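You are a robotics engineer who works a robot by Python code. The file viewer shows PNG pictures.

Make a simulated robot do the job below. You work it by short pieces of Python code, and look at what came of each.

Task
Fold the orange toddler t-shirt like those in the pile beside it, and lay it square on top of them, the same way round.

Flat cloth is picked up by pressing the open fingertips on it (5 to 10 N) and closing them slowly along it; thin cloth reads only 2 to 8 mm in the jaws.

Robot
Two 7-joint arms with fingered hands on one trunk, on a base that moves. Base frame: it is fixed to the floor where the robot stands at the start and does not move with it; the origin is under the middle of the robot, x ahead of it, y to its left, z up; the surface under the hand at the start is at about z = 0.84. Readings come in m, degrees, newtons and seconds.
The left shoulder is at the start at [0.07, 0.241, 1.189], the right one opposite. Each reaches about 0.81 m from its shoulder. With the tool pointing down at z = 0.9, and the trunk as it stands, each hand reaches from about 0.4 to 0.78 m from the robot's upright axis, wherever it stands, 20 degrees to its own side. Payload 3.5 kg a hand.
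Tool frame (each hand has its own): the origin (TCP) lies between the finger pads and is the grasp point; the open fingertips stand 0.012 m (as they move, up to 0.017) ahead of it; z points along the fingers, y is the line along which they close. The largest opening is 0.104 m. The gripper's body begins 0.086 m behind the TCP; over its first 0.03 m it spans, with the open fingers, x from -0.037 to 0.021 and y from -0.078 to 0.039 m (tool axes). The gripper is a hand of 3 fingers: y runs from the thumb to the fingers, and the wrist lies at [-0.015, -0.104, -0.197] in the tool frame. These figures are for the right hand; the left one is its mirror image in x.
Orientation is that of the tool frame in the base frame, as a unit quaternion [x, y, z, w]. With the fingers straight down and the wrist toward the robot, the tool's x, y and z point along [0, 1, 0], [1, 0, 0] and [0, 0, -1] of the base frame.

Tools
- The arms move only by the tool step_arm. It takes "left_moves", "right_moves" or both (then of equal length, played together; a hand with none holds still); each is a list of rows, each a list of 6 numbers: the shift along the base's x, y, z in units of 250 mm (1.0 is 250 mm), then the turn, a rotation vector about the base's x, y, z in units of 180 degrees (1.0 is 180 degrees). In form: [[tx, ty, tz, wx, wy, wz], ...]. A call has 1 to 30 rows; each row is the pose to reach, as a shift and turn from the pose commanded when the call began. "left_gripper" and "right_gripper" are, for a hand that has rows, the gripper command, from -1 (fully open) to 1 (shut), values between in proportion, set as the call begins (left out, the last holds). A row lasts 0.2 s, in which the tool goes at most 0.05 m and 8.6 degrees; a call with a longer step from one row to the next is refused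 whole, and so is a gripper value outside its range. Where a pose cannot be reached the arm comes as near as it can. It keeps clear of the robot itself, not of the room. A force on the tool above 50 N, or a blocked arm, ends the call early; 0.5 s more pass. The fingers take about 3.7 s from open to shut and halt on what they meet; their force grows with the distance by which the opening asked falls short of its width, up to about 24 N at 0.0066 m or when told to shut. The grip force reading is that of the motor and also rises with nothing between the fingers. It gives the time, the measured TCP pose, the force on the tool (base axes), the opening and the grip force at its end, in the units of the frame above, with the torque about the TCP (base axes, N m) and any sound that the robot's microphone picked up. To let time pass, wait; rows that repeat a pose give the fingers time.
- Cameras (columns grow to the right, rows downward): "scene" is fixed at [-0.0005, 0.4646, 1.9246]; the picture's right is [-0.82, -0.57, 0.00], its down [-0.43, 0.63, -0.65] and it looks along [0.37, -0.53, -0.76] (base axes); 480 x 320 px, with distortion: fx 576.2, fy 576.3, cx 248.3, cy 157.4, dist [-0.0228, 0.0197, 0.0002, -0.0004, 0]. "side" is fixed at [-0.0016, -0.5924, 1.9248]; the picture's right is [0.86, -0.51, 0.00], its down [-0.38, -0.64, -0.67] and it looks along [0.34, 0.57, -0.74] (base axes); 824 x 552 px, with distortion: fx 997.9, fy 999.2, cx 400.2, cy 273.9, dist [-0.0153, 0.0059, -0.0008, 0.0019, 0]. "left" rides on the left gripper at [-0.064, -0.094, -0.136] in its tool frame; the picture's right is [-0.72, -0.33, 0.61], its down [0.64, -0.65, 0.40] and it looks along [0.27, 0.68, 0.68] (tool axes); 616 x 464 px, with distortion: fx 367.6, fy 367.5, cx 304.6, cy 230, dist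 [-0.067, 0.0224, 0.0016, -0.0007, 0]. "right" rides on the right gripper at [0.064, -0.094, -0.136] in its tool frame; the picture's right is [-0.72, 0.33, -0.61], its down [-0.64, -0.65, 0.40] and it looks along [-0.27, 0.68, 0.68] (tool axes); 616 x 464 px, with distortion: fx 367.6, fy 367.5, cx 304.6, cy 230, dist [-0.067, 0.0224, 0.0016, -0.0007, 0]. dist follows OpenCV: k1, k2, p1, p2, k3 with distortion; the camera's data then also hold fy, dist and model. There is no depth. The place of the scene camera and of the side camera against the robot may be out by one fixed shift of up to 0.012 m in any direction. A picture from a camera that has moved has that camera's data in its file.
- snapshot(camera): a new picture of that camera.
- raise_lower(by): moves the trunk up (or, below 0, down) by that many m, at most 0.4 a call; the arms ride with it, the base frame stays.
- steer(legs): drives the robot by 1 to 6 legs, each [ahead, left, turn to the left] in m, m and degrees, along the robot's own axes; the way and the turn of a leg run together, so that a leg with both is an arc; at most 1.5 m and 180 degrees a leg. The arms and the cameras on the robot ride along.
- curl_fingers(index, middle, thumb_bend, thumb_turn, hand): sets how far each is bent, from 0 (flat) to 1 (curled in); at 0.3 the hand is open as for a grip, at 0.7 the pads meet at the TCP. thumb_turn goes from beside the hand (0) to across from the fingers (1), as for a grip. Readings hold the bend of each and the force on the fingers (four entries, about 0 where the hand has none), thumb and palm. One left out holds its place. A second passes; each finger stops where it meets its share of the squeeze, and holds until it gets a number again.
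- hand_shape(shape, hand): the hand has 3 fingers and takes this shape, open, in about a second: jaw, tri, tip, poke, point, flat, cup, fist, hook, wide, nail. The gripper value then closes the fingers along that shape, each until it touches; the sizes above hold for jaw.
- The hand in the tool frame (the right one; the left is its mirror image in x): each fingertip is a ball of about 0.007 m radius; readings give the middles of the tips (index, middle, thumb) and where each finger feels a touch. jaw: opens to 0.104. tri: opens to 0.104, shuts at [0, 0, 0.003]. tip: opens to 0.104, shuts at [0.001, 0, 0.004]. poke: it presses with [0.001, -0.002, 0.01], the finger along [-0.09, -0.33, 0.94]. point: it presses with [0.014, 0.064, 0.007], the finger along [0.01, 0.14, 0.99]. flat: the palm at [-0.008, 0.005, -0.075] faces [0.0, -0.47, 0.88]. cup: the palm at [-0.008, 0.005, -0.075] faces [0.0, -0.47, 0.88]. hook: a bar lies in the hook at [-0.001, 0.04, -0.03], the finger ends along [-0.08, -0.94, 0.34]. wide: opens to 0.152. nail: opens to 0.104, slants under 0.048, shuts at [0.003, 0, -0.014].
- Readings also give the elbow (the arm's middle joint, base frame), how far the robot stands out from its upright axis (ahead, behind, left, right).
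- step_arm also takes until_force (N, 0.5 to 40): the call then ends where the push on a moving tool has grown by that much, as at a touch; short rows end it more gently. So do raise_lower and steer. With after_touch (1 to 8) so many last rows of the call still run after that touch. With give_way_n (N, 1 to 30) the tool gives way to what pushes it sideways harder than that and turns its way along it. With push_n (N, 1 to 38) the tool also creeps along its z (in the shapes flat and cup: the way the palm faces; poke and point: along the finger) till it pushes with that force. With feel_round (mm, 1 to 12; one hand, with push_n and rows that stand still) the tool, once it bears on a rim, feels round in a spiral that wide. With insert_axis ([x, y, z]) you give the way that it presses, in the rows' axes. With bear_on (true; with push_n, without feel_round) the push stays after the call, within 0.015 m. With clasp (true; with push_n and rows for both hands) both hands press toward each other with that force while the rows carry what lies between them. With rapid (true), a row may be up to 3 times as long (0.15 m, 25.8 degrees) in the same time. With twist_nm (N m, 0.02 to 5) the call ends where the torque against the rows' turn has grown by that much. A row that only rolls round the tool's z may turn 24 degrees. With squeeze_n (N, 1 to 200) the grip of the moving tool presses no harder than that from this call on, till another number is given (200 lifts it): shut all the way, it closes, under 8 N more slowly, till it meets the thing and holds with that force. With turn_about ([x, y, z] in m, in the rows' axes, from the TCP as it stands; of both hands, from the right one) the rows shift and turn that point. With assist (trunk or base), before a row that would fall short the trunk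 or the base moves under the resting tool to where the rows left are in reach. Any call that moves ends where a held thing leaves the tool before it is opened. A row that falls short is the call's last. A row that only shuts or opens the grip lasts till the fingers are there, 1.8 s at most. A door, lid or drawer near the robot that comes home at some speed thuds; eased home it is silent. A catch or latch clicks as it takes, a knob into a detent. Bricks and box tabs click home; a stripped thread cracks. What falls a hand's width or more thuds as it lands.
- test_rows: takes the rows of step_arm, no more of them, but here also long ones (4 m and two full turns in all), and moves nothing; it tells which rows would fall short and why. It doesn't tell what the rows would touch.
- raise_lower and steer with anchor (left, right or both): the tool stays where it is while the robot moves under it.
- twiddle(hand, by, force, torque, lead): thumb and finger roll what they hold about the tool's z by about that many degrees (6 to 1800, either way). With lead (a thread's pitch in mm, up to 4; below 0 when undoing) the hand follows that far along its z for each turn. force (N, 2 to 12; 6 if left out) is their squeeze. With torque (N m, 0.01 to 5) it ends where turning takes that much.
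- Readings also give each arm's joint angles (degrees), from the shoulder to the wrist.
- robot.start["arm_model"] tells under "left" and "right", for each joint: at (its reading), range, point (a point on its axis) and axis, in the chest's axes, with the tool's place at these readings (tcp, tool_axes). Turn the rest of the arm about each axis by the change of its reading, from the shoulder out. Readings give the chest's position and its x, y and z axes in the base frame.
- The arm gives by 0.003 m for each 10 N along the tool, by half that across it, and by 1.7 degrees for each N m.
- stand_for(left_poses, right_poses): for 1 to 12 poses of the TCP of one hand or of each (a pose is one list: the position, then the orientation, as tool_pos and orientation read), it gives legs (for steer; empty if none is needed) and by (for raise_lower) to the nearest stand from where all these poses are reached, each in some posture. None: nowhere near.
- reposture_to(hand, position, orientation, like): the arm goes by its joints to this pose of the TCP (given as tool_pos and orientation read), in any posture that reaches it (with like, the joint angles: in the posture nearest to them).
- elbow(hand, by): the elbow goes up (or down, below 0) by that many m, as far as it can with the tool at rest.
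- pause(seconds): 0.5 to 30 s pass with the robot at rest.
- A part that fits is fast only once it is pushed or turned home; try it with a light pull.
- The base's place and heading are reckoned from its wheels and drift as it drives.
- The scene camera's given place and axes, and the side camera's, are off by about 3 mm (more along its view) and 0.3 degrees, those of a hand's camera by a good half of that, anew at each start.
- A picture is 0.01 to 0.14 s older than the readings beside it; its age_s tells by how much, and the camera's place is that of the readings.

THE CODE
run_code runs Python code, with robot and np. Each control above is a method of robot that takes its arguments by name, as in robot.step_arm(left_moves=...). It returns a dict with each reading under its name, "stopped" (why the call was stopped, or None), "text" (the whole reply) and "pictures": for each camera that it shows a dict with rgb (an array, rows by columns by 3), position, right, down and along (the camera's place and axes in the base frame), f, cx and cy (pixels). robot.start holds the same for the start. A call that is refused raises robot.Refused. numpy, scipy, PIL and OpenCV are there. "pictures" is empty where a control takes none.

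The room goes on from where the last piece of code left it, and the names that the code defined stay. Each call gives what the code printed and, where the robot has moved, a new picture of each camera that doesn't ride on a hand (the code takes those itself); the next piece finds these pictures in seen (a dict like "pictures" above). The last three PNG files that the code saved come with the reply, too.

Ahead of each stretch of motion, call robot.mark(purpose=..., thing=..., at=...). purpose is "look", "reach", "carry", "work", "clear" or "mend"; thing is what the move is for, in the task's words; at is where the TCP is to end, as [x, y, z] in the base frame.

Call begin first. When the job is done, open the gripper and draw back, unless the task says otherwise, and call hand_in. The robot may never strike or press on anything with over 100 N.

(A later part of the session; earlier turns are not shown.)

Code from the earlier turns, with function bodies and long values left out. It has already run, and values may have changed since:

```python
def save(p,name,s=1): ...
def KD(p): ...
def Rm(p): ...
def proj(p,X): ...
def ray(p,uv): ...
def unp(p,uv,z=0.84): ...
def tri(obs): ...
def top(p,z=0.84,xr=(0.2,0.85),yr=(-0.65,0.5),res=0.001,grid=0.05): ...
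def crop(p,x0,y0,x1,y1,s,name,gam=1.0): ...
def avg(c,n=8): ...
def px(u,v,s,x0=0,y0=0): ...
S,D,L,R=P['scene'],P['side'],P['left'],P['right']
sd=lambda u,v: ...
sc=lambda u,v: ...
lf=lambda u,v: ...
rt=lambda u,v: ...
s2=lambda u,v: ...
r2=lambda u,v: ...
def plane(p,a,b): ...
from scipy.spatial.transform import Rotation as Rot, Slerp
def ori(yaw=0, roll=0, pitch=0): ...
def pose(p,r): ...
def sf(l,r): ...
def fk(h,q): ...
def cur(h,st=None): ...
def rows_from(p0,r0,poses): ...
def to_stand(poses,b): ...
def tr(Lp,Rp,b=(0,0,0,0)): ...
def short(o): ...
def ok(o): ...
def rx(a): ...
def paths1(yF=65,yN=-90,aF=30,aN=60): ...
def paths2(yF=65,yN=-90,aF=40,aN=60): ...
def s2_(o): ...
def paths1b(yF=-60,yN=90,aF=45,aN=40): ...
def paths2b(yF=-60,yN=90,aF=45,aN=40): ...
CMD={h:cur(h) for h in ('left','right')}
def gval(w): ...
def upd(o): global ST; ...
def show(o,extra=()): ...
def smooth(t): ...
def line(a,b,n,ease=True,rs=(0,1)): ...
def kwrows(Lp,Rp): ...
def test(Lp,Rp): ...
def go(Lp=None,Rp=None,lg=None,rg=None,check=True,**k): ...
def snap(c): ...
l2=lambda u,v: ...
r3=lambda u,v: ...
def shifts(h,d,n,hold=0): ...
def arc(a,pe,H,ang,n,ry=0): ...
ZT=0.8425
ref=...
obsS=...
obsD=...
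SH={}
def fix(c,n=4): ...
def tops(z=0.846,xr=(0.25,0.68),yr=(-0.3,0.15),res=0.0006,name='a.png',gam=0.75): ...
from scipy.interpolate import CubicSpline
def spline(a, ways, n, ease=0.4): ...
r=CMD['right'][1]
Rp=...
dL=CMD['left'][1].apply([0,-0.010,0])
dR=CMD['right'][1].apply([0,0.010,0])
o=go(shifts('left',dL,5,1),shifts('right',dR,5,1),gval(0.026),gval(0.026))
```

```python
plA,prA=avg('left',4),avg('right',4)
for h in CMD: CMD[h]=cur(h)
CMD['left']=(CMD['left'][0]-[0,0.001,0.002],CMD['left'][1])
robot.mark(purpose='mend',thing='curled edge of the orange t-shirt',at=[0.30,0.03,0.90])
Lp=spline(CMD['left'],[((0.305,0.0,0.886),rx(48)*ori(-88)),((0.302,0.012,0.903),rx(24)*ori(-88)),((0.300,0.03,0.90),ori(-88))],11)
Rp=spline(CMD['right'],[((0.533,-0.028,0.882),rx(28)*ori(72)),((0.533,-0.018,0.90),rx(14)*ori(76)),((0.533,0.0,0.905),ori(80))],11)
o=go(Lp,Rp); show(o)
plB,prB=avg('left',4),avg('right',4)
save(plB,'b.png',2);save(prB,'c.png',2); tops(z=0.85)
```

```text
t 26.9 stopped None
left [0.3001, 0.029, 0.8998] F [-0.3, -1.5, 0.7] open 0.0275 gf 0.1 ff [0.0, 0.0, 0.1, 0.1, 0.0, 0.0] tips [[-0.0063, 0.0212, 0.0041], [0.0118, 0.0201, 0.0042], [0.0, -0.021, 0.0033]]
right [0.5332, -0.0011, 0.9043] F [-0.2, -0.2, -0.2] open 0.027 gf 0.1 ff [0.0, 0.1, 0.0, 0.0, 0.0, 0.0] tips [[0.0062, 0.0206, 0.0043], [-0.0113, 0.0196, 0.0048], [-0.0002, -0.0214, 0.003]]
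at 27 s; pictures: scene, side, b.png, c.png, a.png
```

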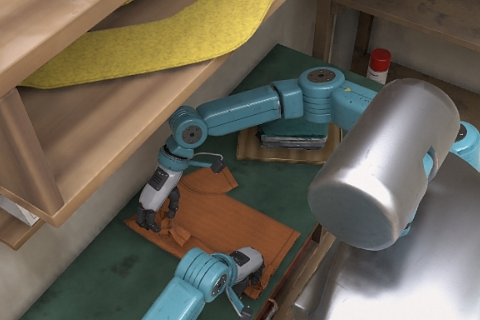

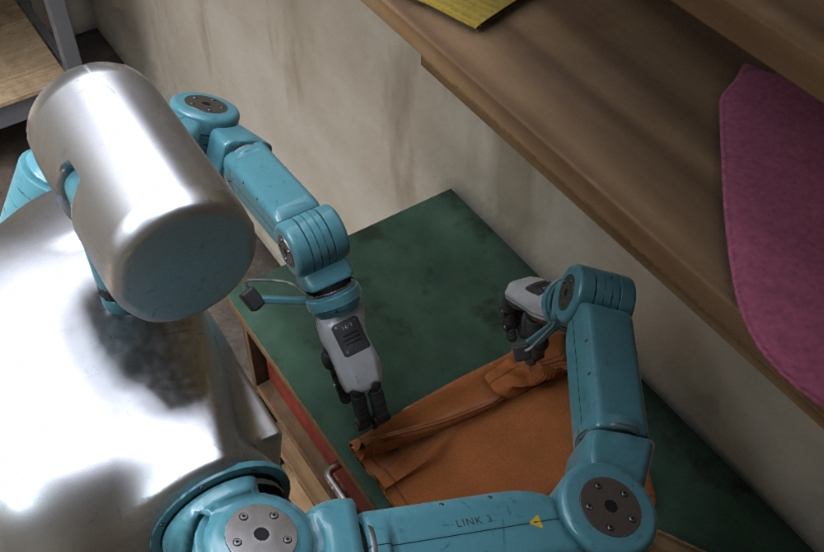

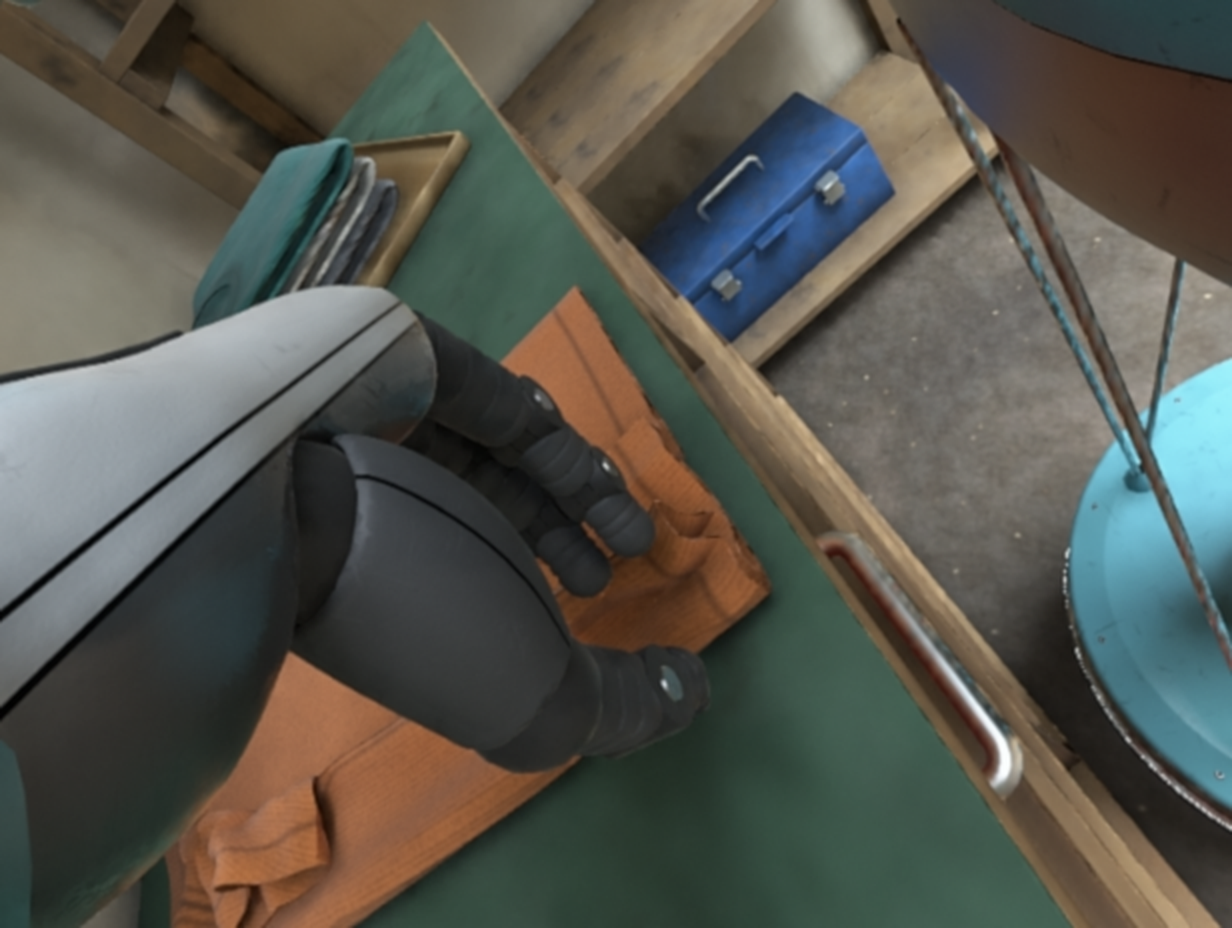

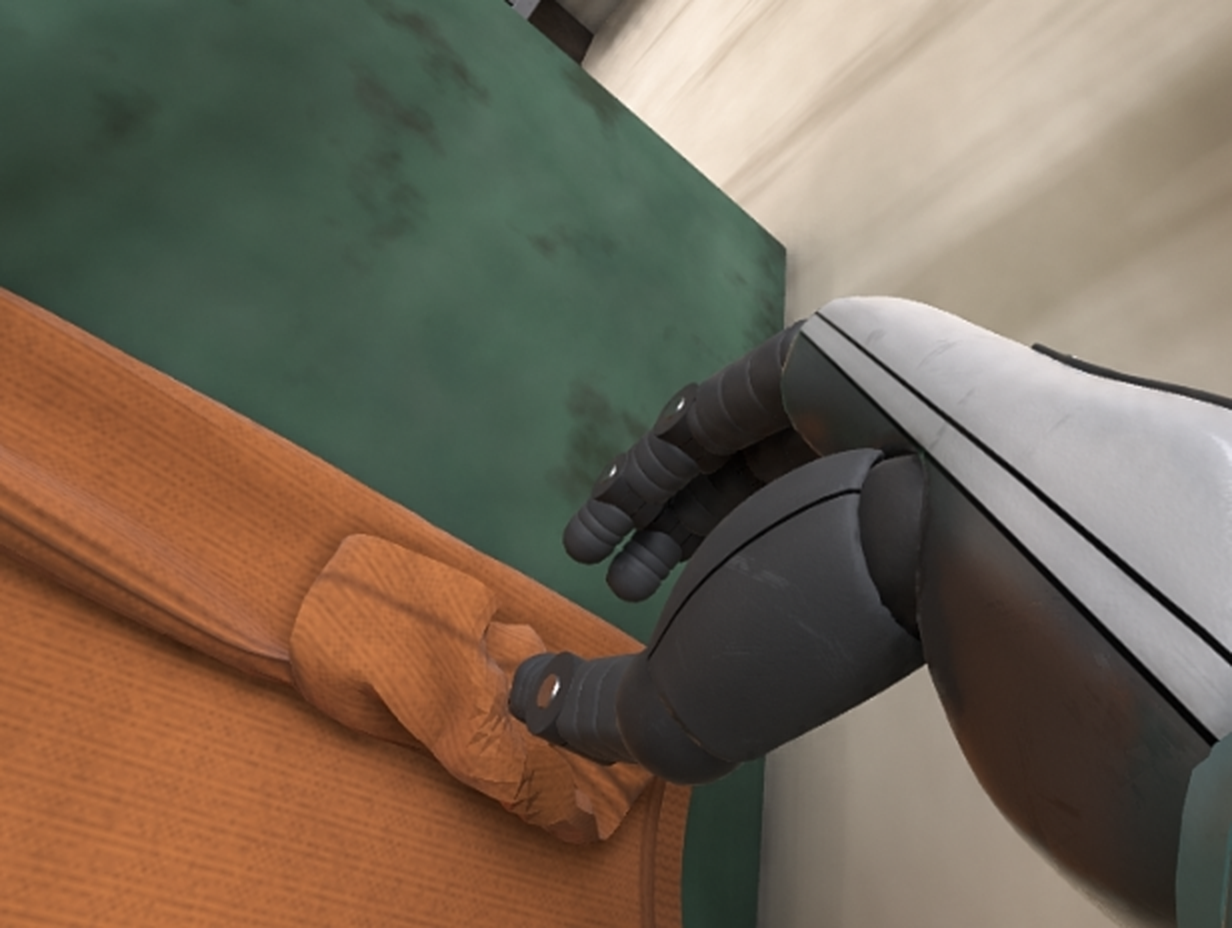

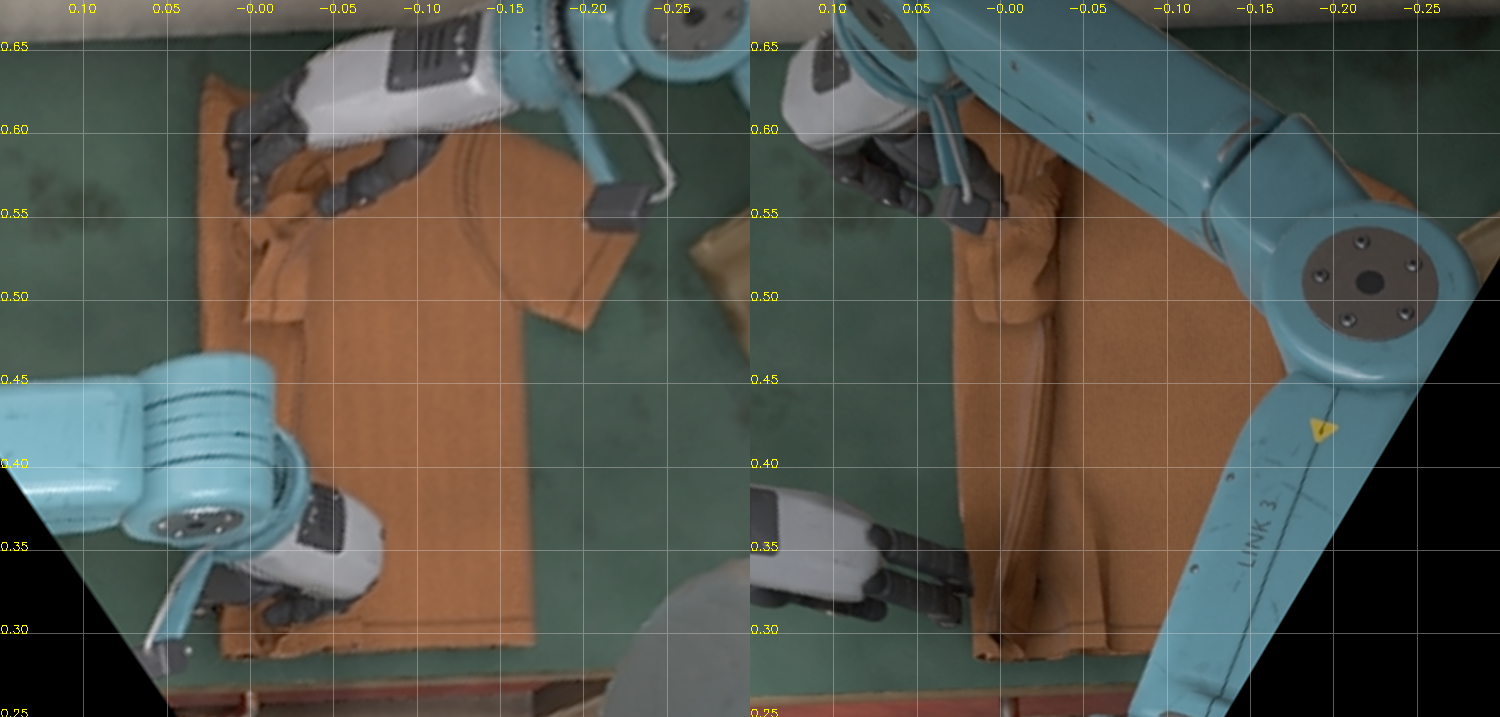

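```python
DB=fix('side',8); SB=fix('scene',8)
crop(DB,335,310,595,520,6,'a.png',0.65)
crop(plB,260,190,400,350,8,'b.png',0.7)
crop(plB,70,340,230,464,8,'c.png',0.8)
```

```text
at 27 s; pictures: a.png, b.png, c.png
```

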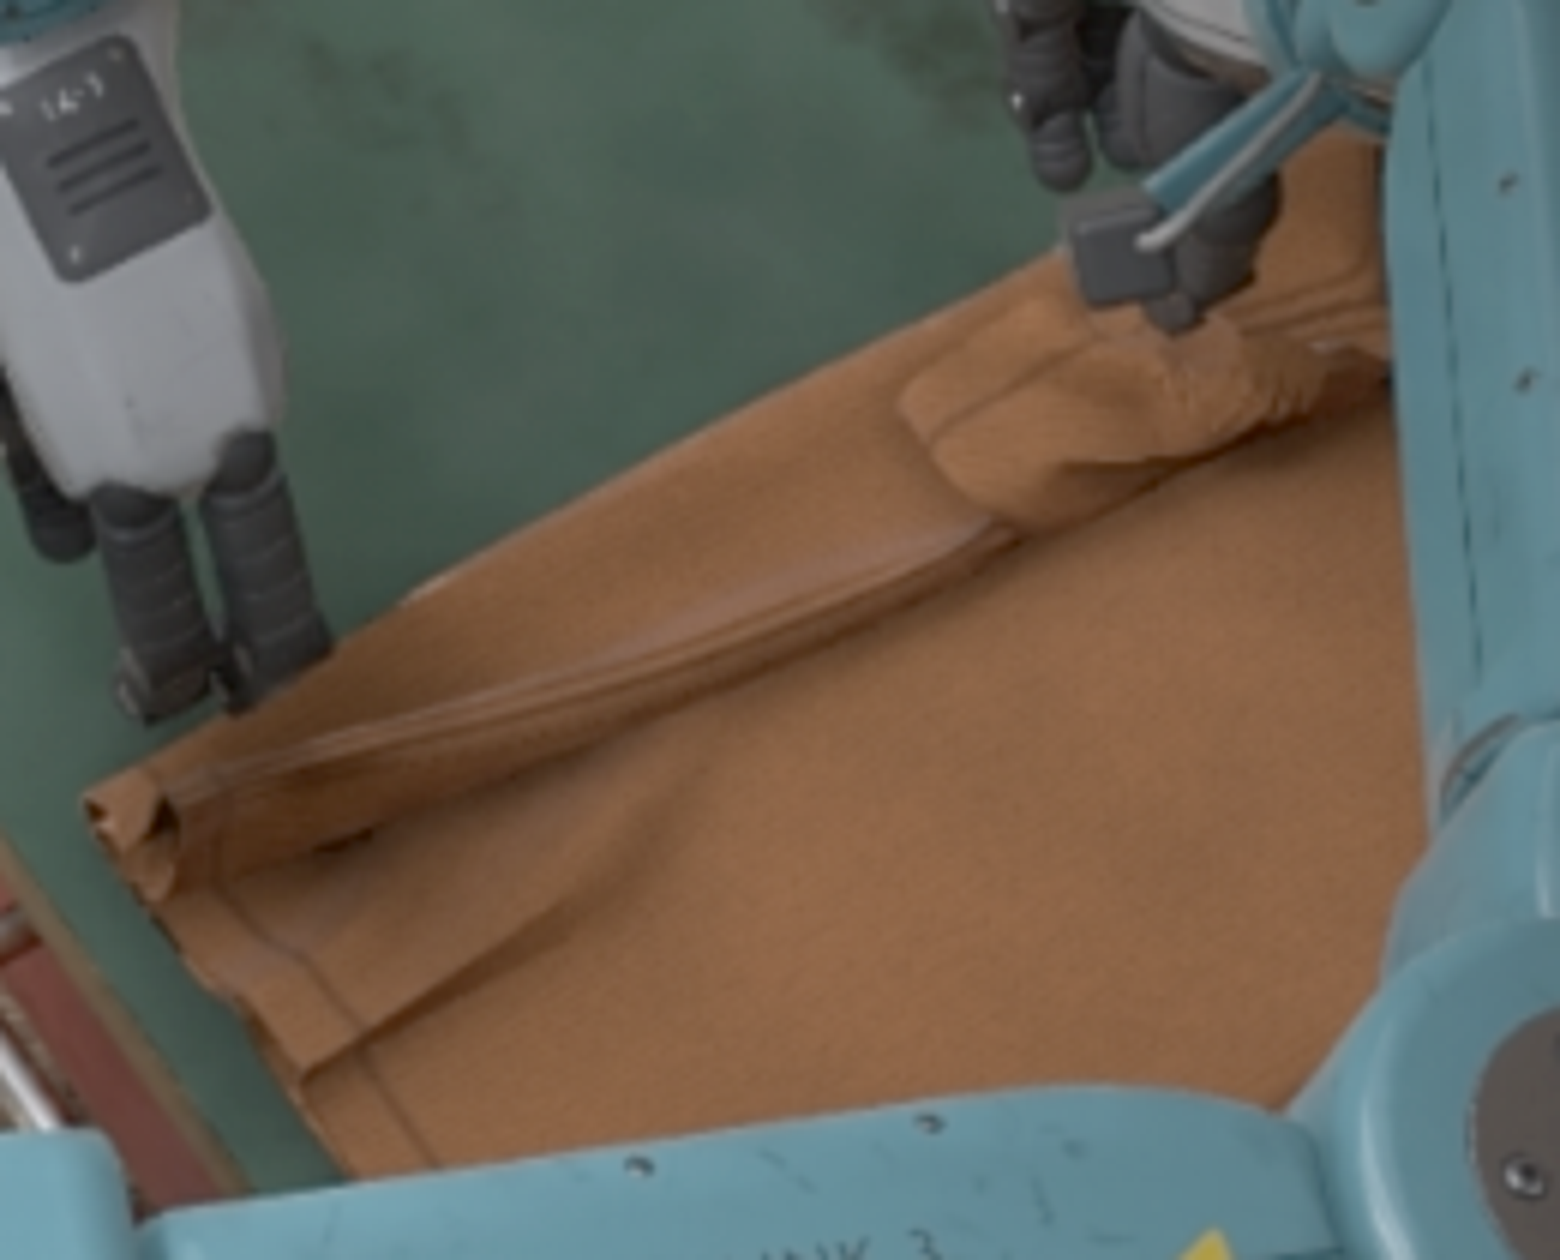

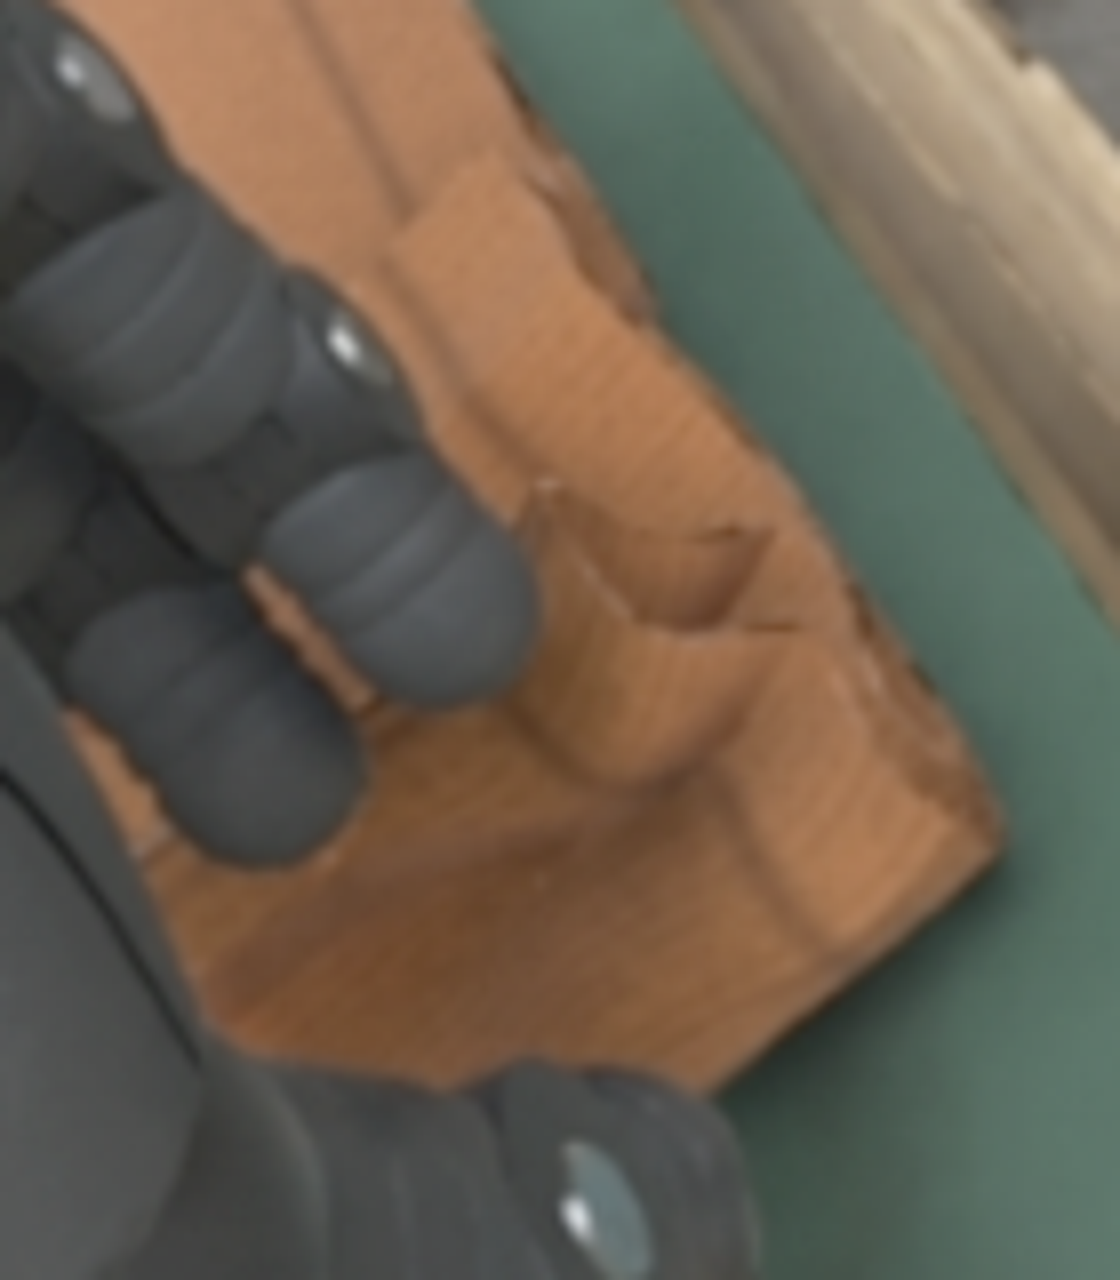

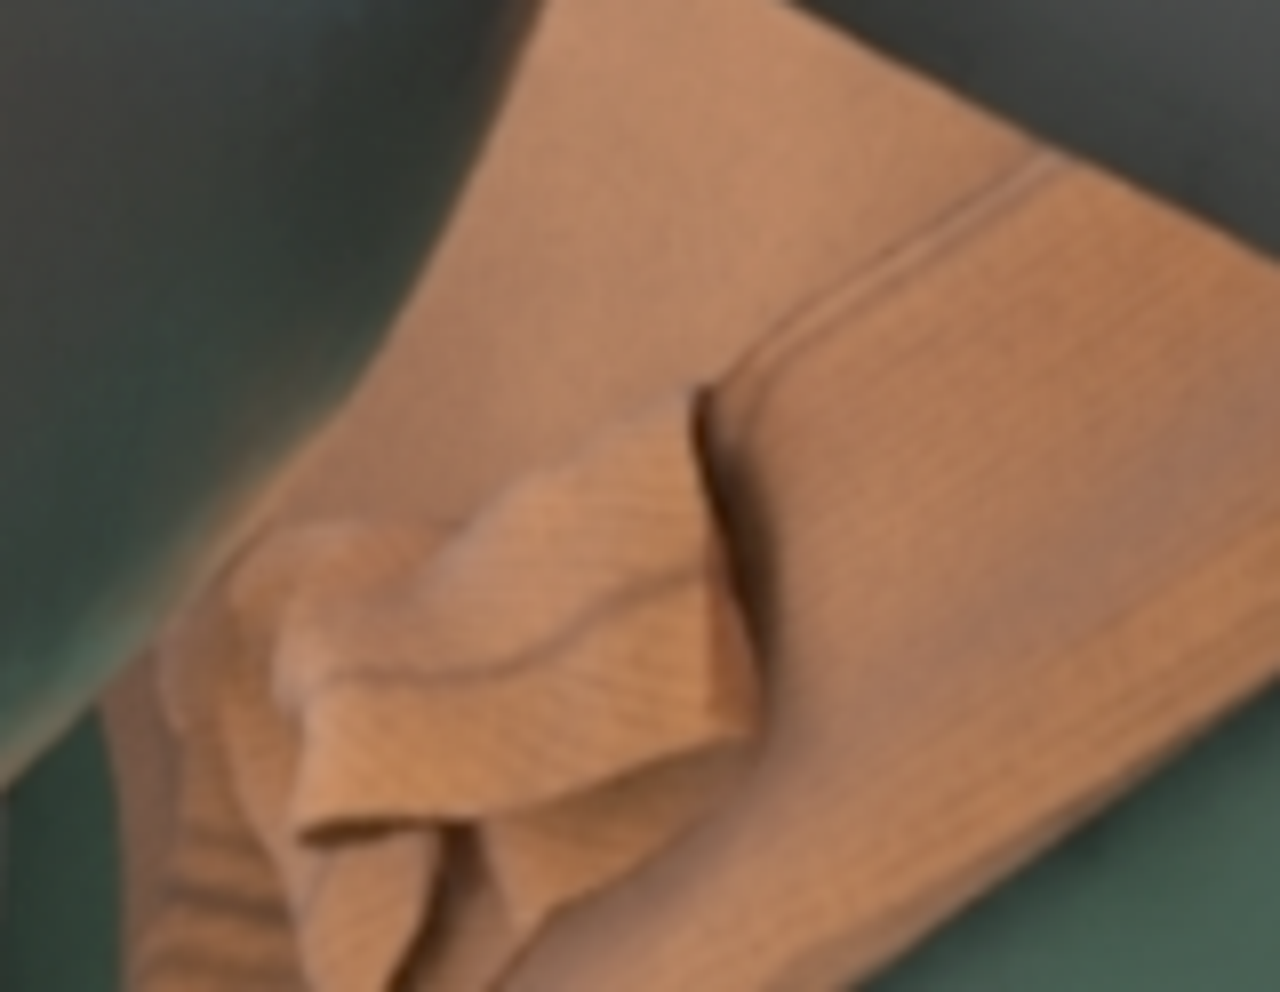

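```python
dB=lambda u,v:(DB,px(u,v,6,335,310)); lB1=lambda u,v:(plB,px(u,v,8,260,190)); lB2=lambda u,v:(plB,px(u,v,8,70,340)); rB=lambda u,v:(prB,px(u,v,2))
for k,o in {'ear corner':[dB(165,783),lB1(545,487)],'fold hem':[dB(85,800),lB1(1000,835)],'ridge':[dB(303,1075),lB1(520,165)],
 'cuff bot':[dB(900,400),rB(352,535),lB2(750,740)],'cuff tip':[rB(497,600),lB2(303,838)],'armpit':[dB(1005,525),rB(290,662),lB2(710,392)],'stitch':[dB(932,445),rB(325,572),lB2(705,575)]}.items():
    print(k,tri(o))
crop(prB,130,250,350,440,7,'a.png',0.9)
crop(SB,120,195,220,265,14,'b.png',0.8)
save(np.hstack([top(prB,0.858,(0.46,0.62),(-0.08,0.06),0.00022,0.02),top(plB,0.858,(0.46,0.62),(-0.08,0.06),0.00022,0.02)]),'c.png')
```

```text
ear corner (array([ 0.2922, -0.0078,  0.8801]), [np.float64(0.001245988055423813), np.float64(0.0012459880554237248)])
fold hem (array([0.2854, 0.0166, 0.846 ]), [np.float64(0.001485120614825422), np.float64(0.0014851206148251412)])
ridge (array([ 0.2914, -0.0645,  0.85  ]), [np.float64(0.0007974625723266033), np.float64(0.0007974625723264079)])
cuff bot (array([0.4853, 0.0091, 0.856 ]), [np.float64(0.0008100397238639007), np.float64(0.0017559629615313268), np.float64(0.0020226493449938265)])
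cuff tip (array([0.5221, 0.0022, 0.8782]), [np.float64(0.0007688098595832641), np.float64(0.0007688098595832802)])
armpit (array([ 0.4869, -0.0278,  0.8553]), [np.float64(0.0017252648715685409), np.float64(0.0019290518448508234), np.float64(0.00031347189085955665)])
stitch (array([ 0.483 , -0.006 ,  0.8606]), [np.float64(0.00115033941896489), np.float64(0.0019202283285239077), np.float64(0.0010867591230964183)])
at 27 s; pictures: a.png, b.png, c.png
```

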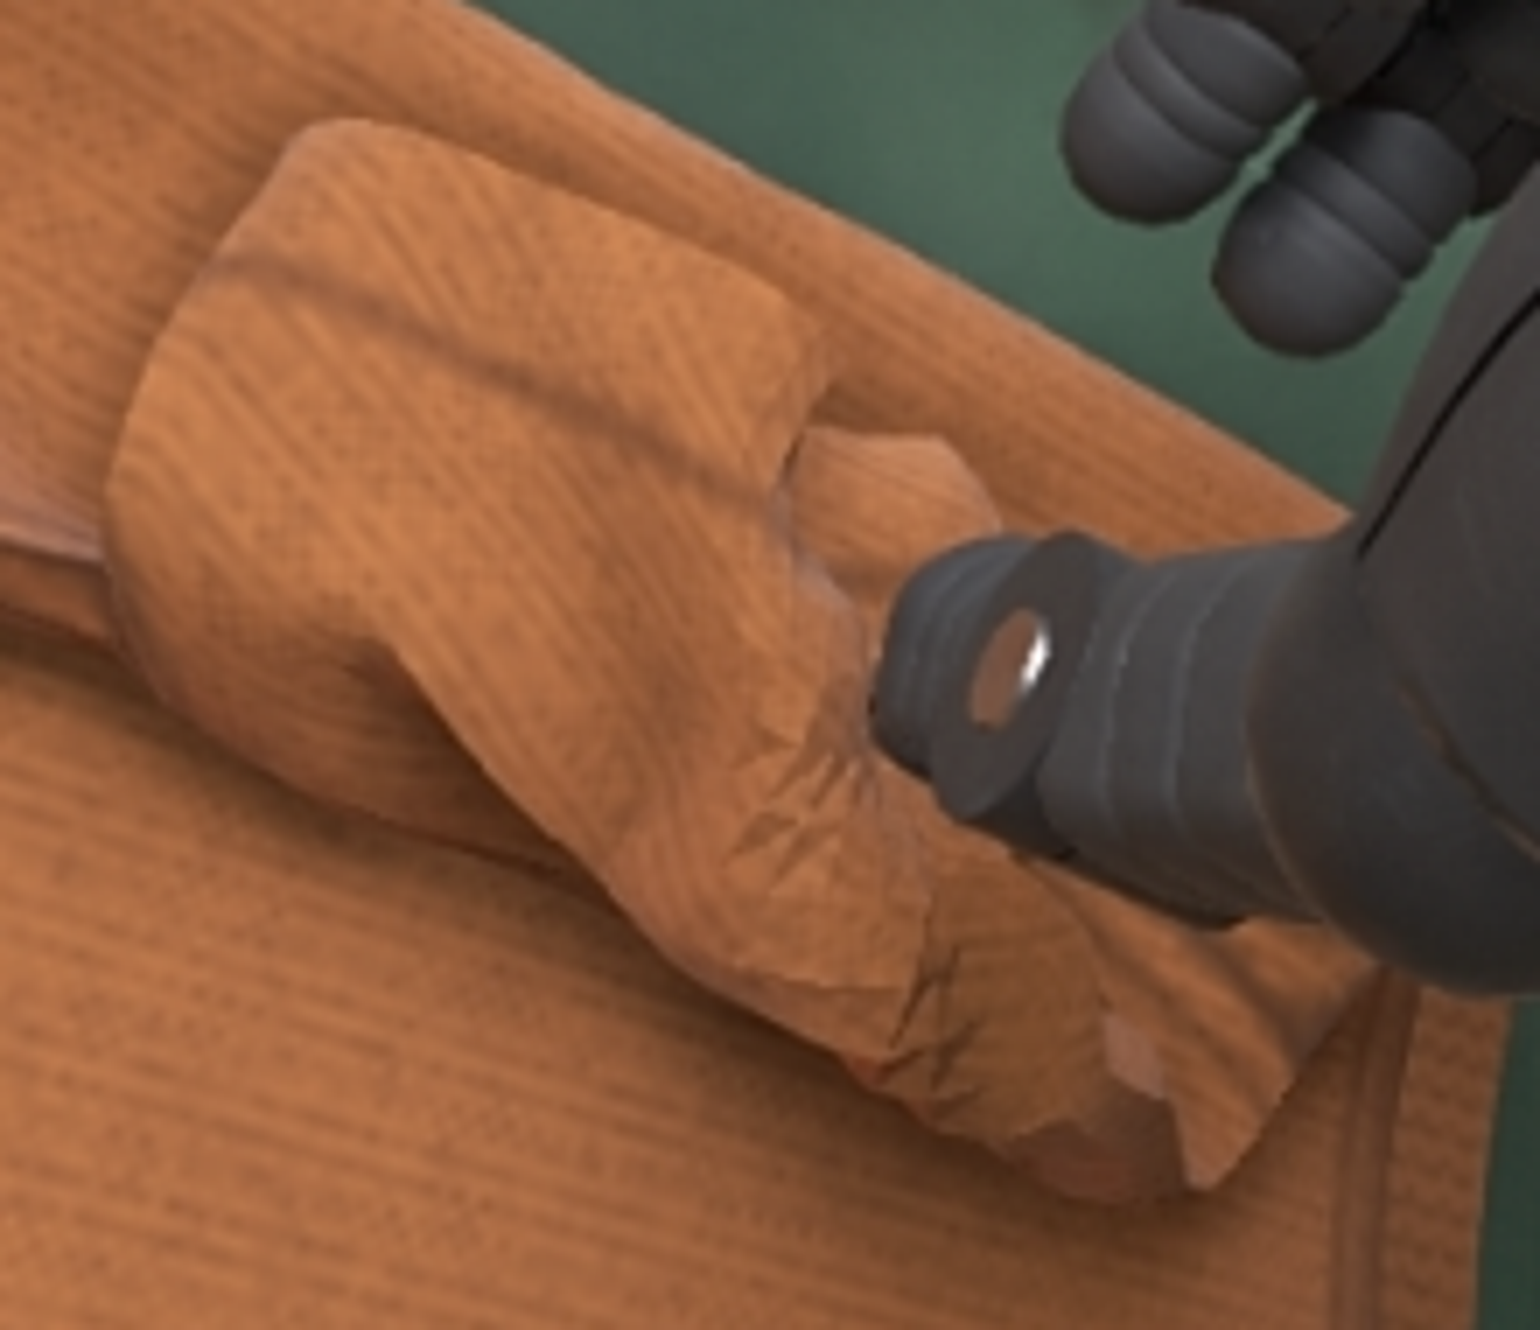

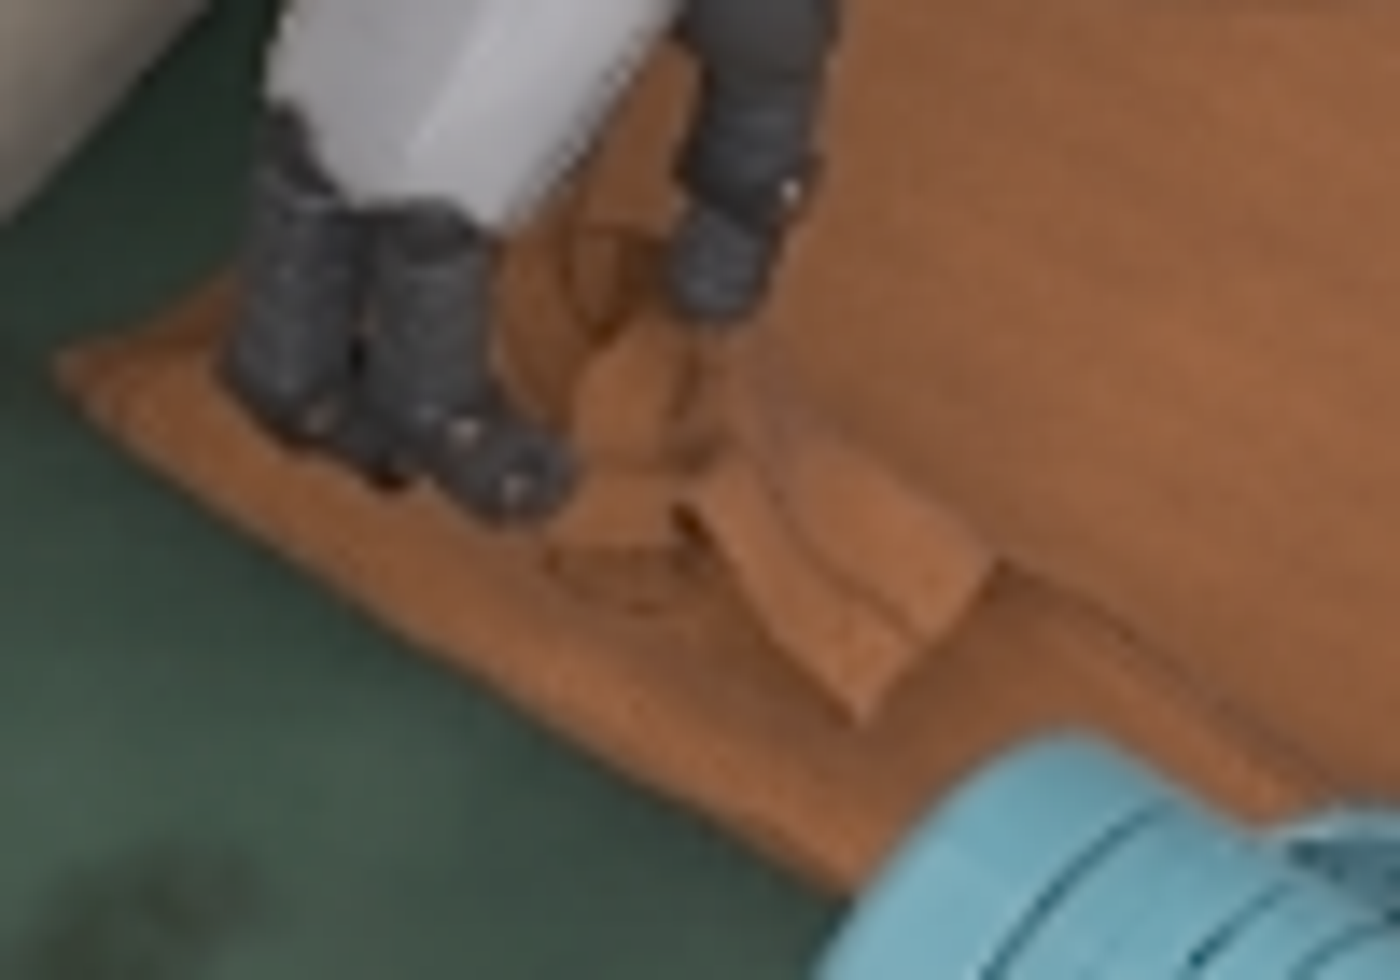

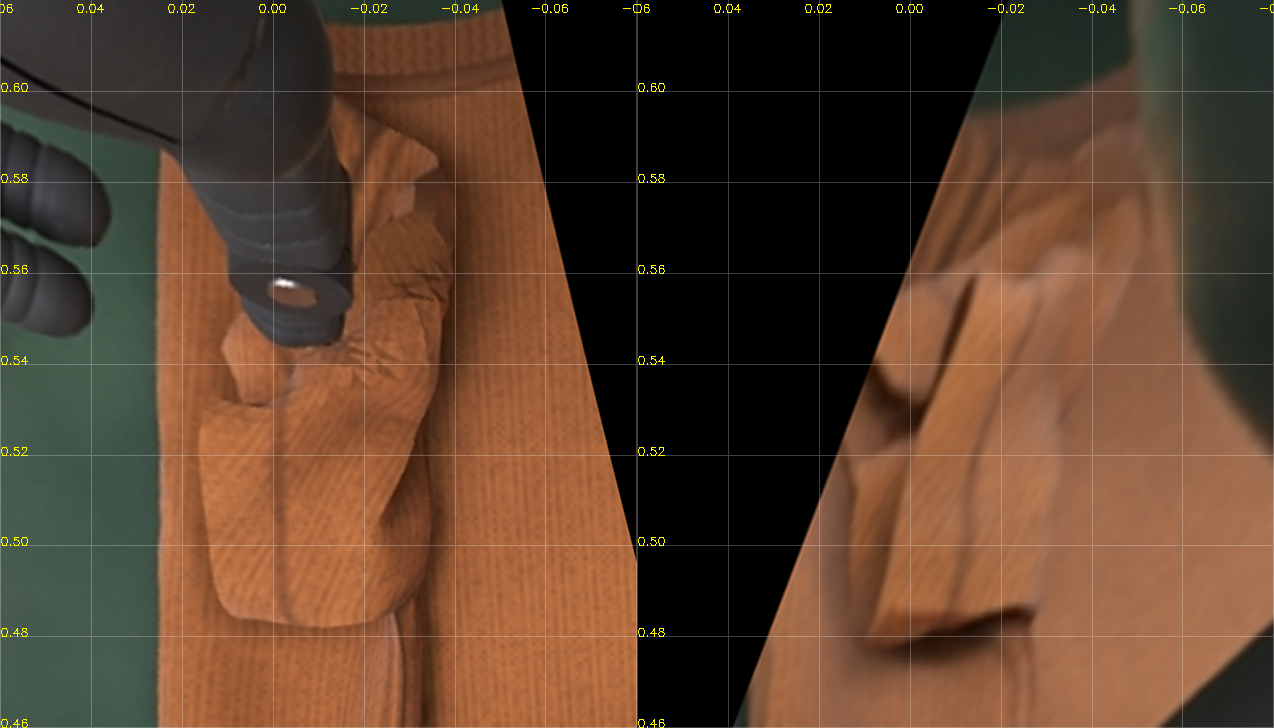

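```python
robot.mark(purpose='mend',thing='hem corner and cuff of the orange t-shirt',at=[0.519,0.003,0.866])
Lp=spline(CMD['left'],[((0.302,0.003,0.899),ori(-88)),((0.303,-0.010,0.888),ori(-88)),((0.303,-0.010,0.871),ori(-88))],7)
Rp=line(CMD['right'],((0.519,0.003,0.866),ori(84)),7)
o=go(Lp,Rp); show(o)
save(snap('left'),'a.png',1);
o=go(shifts('left',(0,0,0),5),shifts('right',(0,-0.005,0),5),1,1); show(o)
save(snap('left'),'b.png',2);save(snap('right'),'c.png',2)
```

```text
t 28.8 stopped None
left [0.3031, -0.0108, 0.8708] F [-0.1, 0.2, 0.2] open 0.0275 gf 0.1 ff [0.0, 0.1, 0.1, 0.0, 0.0, 0.0] tips [[-0.0063, 0.0212, 0.0041], [0.0118, 0.0201, 0.0042], [0.0, -0.021, 0.0033]]
right [0.5193, 0.0019, 0.8659] F [-0.1, 0.2, 0.0] open 0.027 gf 0.0 ff [0.0, 0.0, 0.1, 0.0, 0.0, 0.0] tips [[0.0062, 0.0206, 0.0043], [-0.0113, 0.0196, 0.0048], [-0.0002, -0.0214, 0.003]]
t 31.8 stopped None
left [0.303, -0.0108, 0.8707] F [-0.1, 0.2, 0.5] open 0.0 gf 24.0 ff [0.0, 0.0, 0.0, 0.0, 0.0, 0.0] tips [[-0.006, 0.0015, 0.0038], [0.0116, 0.0014, 0.0046], [0.0009, -0.0067, 0.004]]
right [0.5198, -0.0027, 0.8662] F [0.0, 0.4, 0.2] open 0.0 gf 24.2 ff [0.0, 0.0, 0.1, 0.0, 0.0, 0.1] tips [[0.0057, 0.0026, 0.0036], [-0.0131, -0.0009, 0.0037], [-0.0001, -0.0083, 0.0044]]
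at 32 s; pictures: scene, side, a.png, b.png, c.png
```

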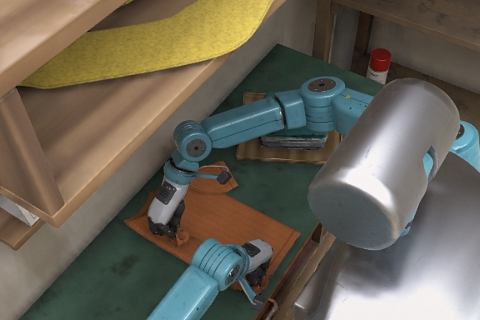

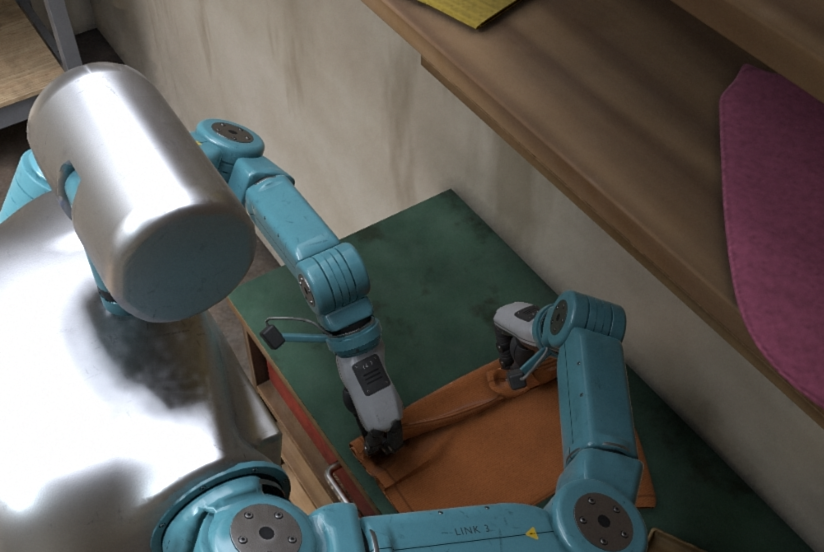

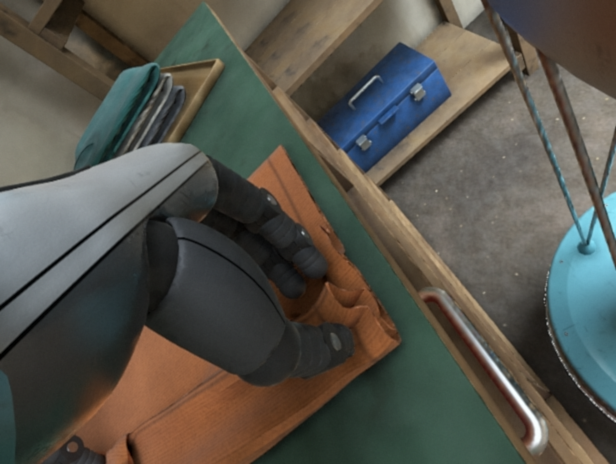

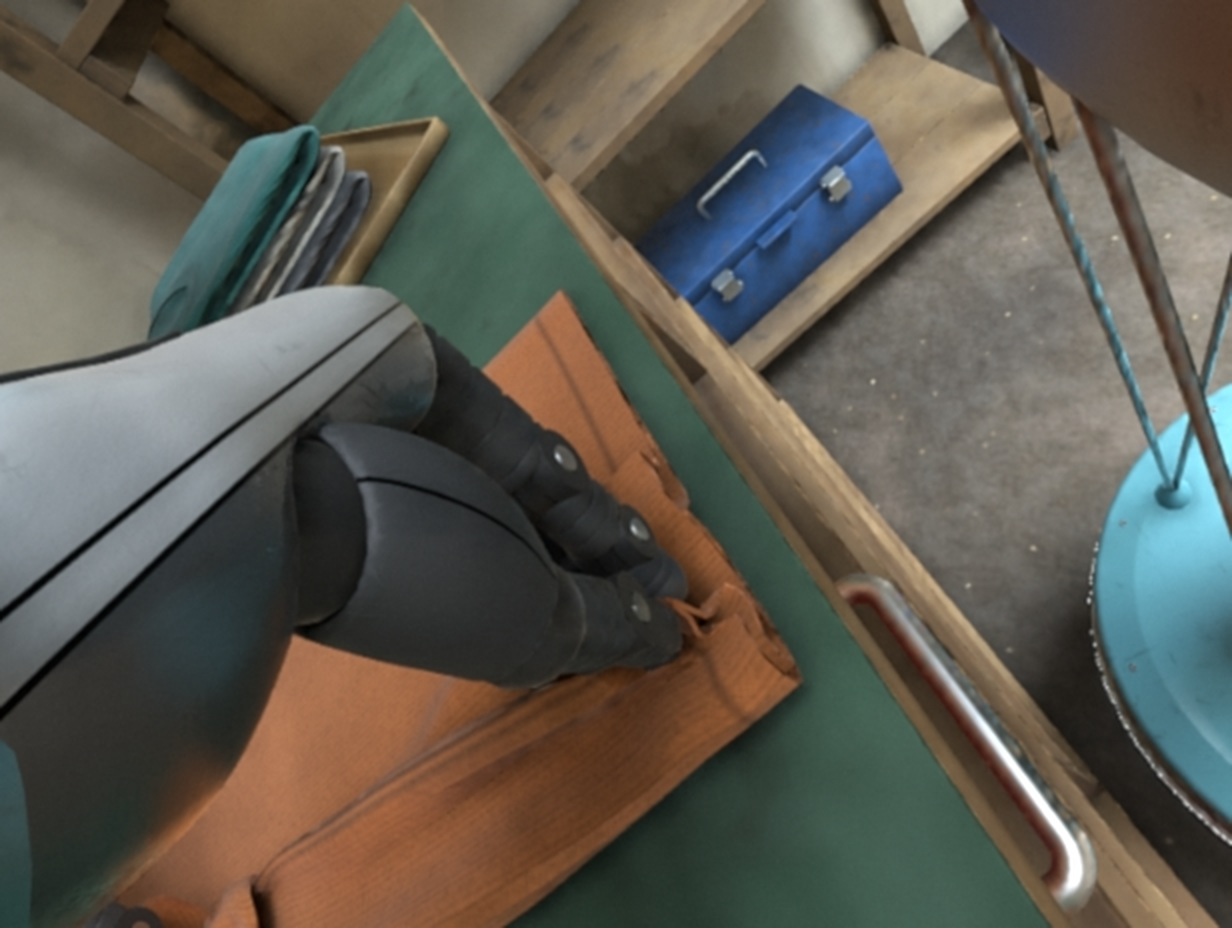

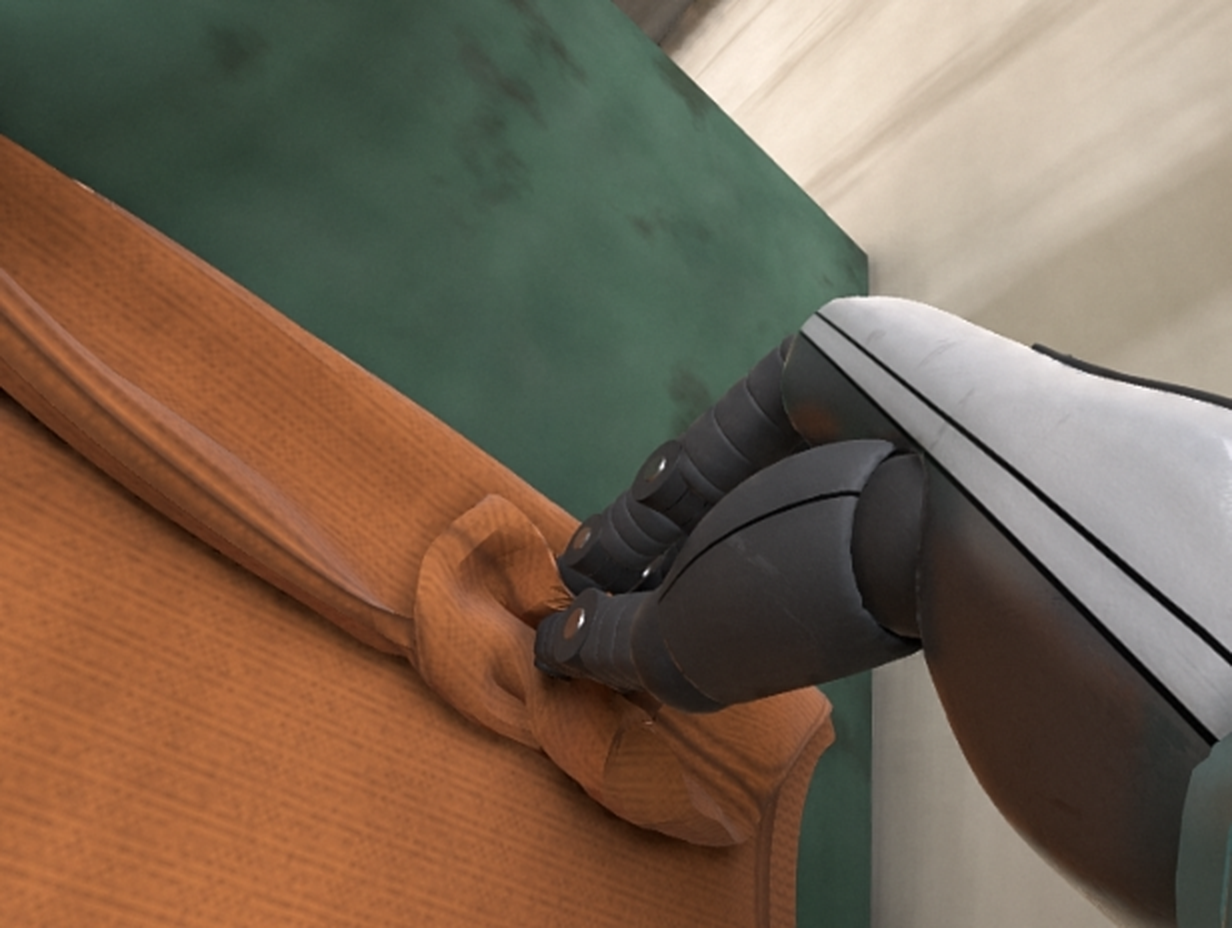

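```python
robot.mark(purpose='mend',thing='left side of the orange t-shirt',at=[0.515,0.135,0.90])
Lp=spline(CMD['left'],[((0.303,0.022,0.891),ori(-88)),((0.301,0.062,0.885),ori(-88)),((0.300,0.088,0.864),ori(-88))],12)
Rp=spline(CMD['right'],[((0.518,0.03,0.925),ori(80)),((0.516,0.09,0.93),ori(76)),((0.515,0.135,0.90),ori(74))],12)
o=go(Lp,Rp); show(o)
save(snap('left'),'b.png',2);save(snap('right'),'c.png',2); tops(z=0.844,yr=(-0.27,0.2))
```

```text
t 34.6 stopped None
left [0.2996, 0.0879, 0.8634] F [-0.7, -1.3, 0.0] open 0.0 gf 23.5 ff [0.0, 0.0, 0.0, 0.0, 0.0, 0.0] tips [[-0.006, 0.0015, 0.0038], [0.0116, 0.0014, 0.0046], [0.0009, -0.0067, 0.004]]
right [0.5153, 0.1346, 0.8999] F [0.3, -0.1, 0.4] open 0.0 gf 24.2 ff [0.0, 0.0, 0.1, 0.0, 0.0, 0.1] tips [[0.0057, 0.0026, 0.0036], [-0.0122, -0.0003, 0.0043], [-0.001, -0.007, 0.0044]]
at 35 s; pictures: scene, side, b.png, c.png, a.png
```

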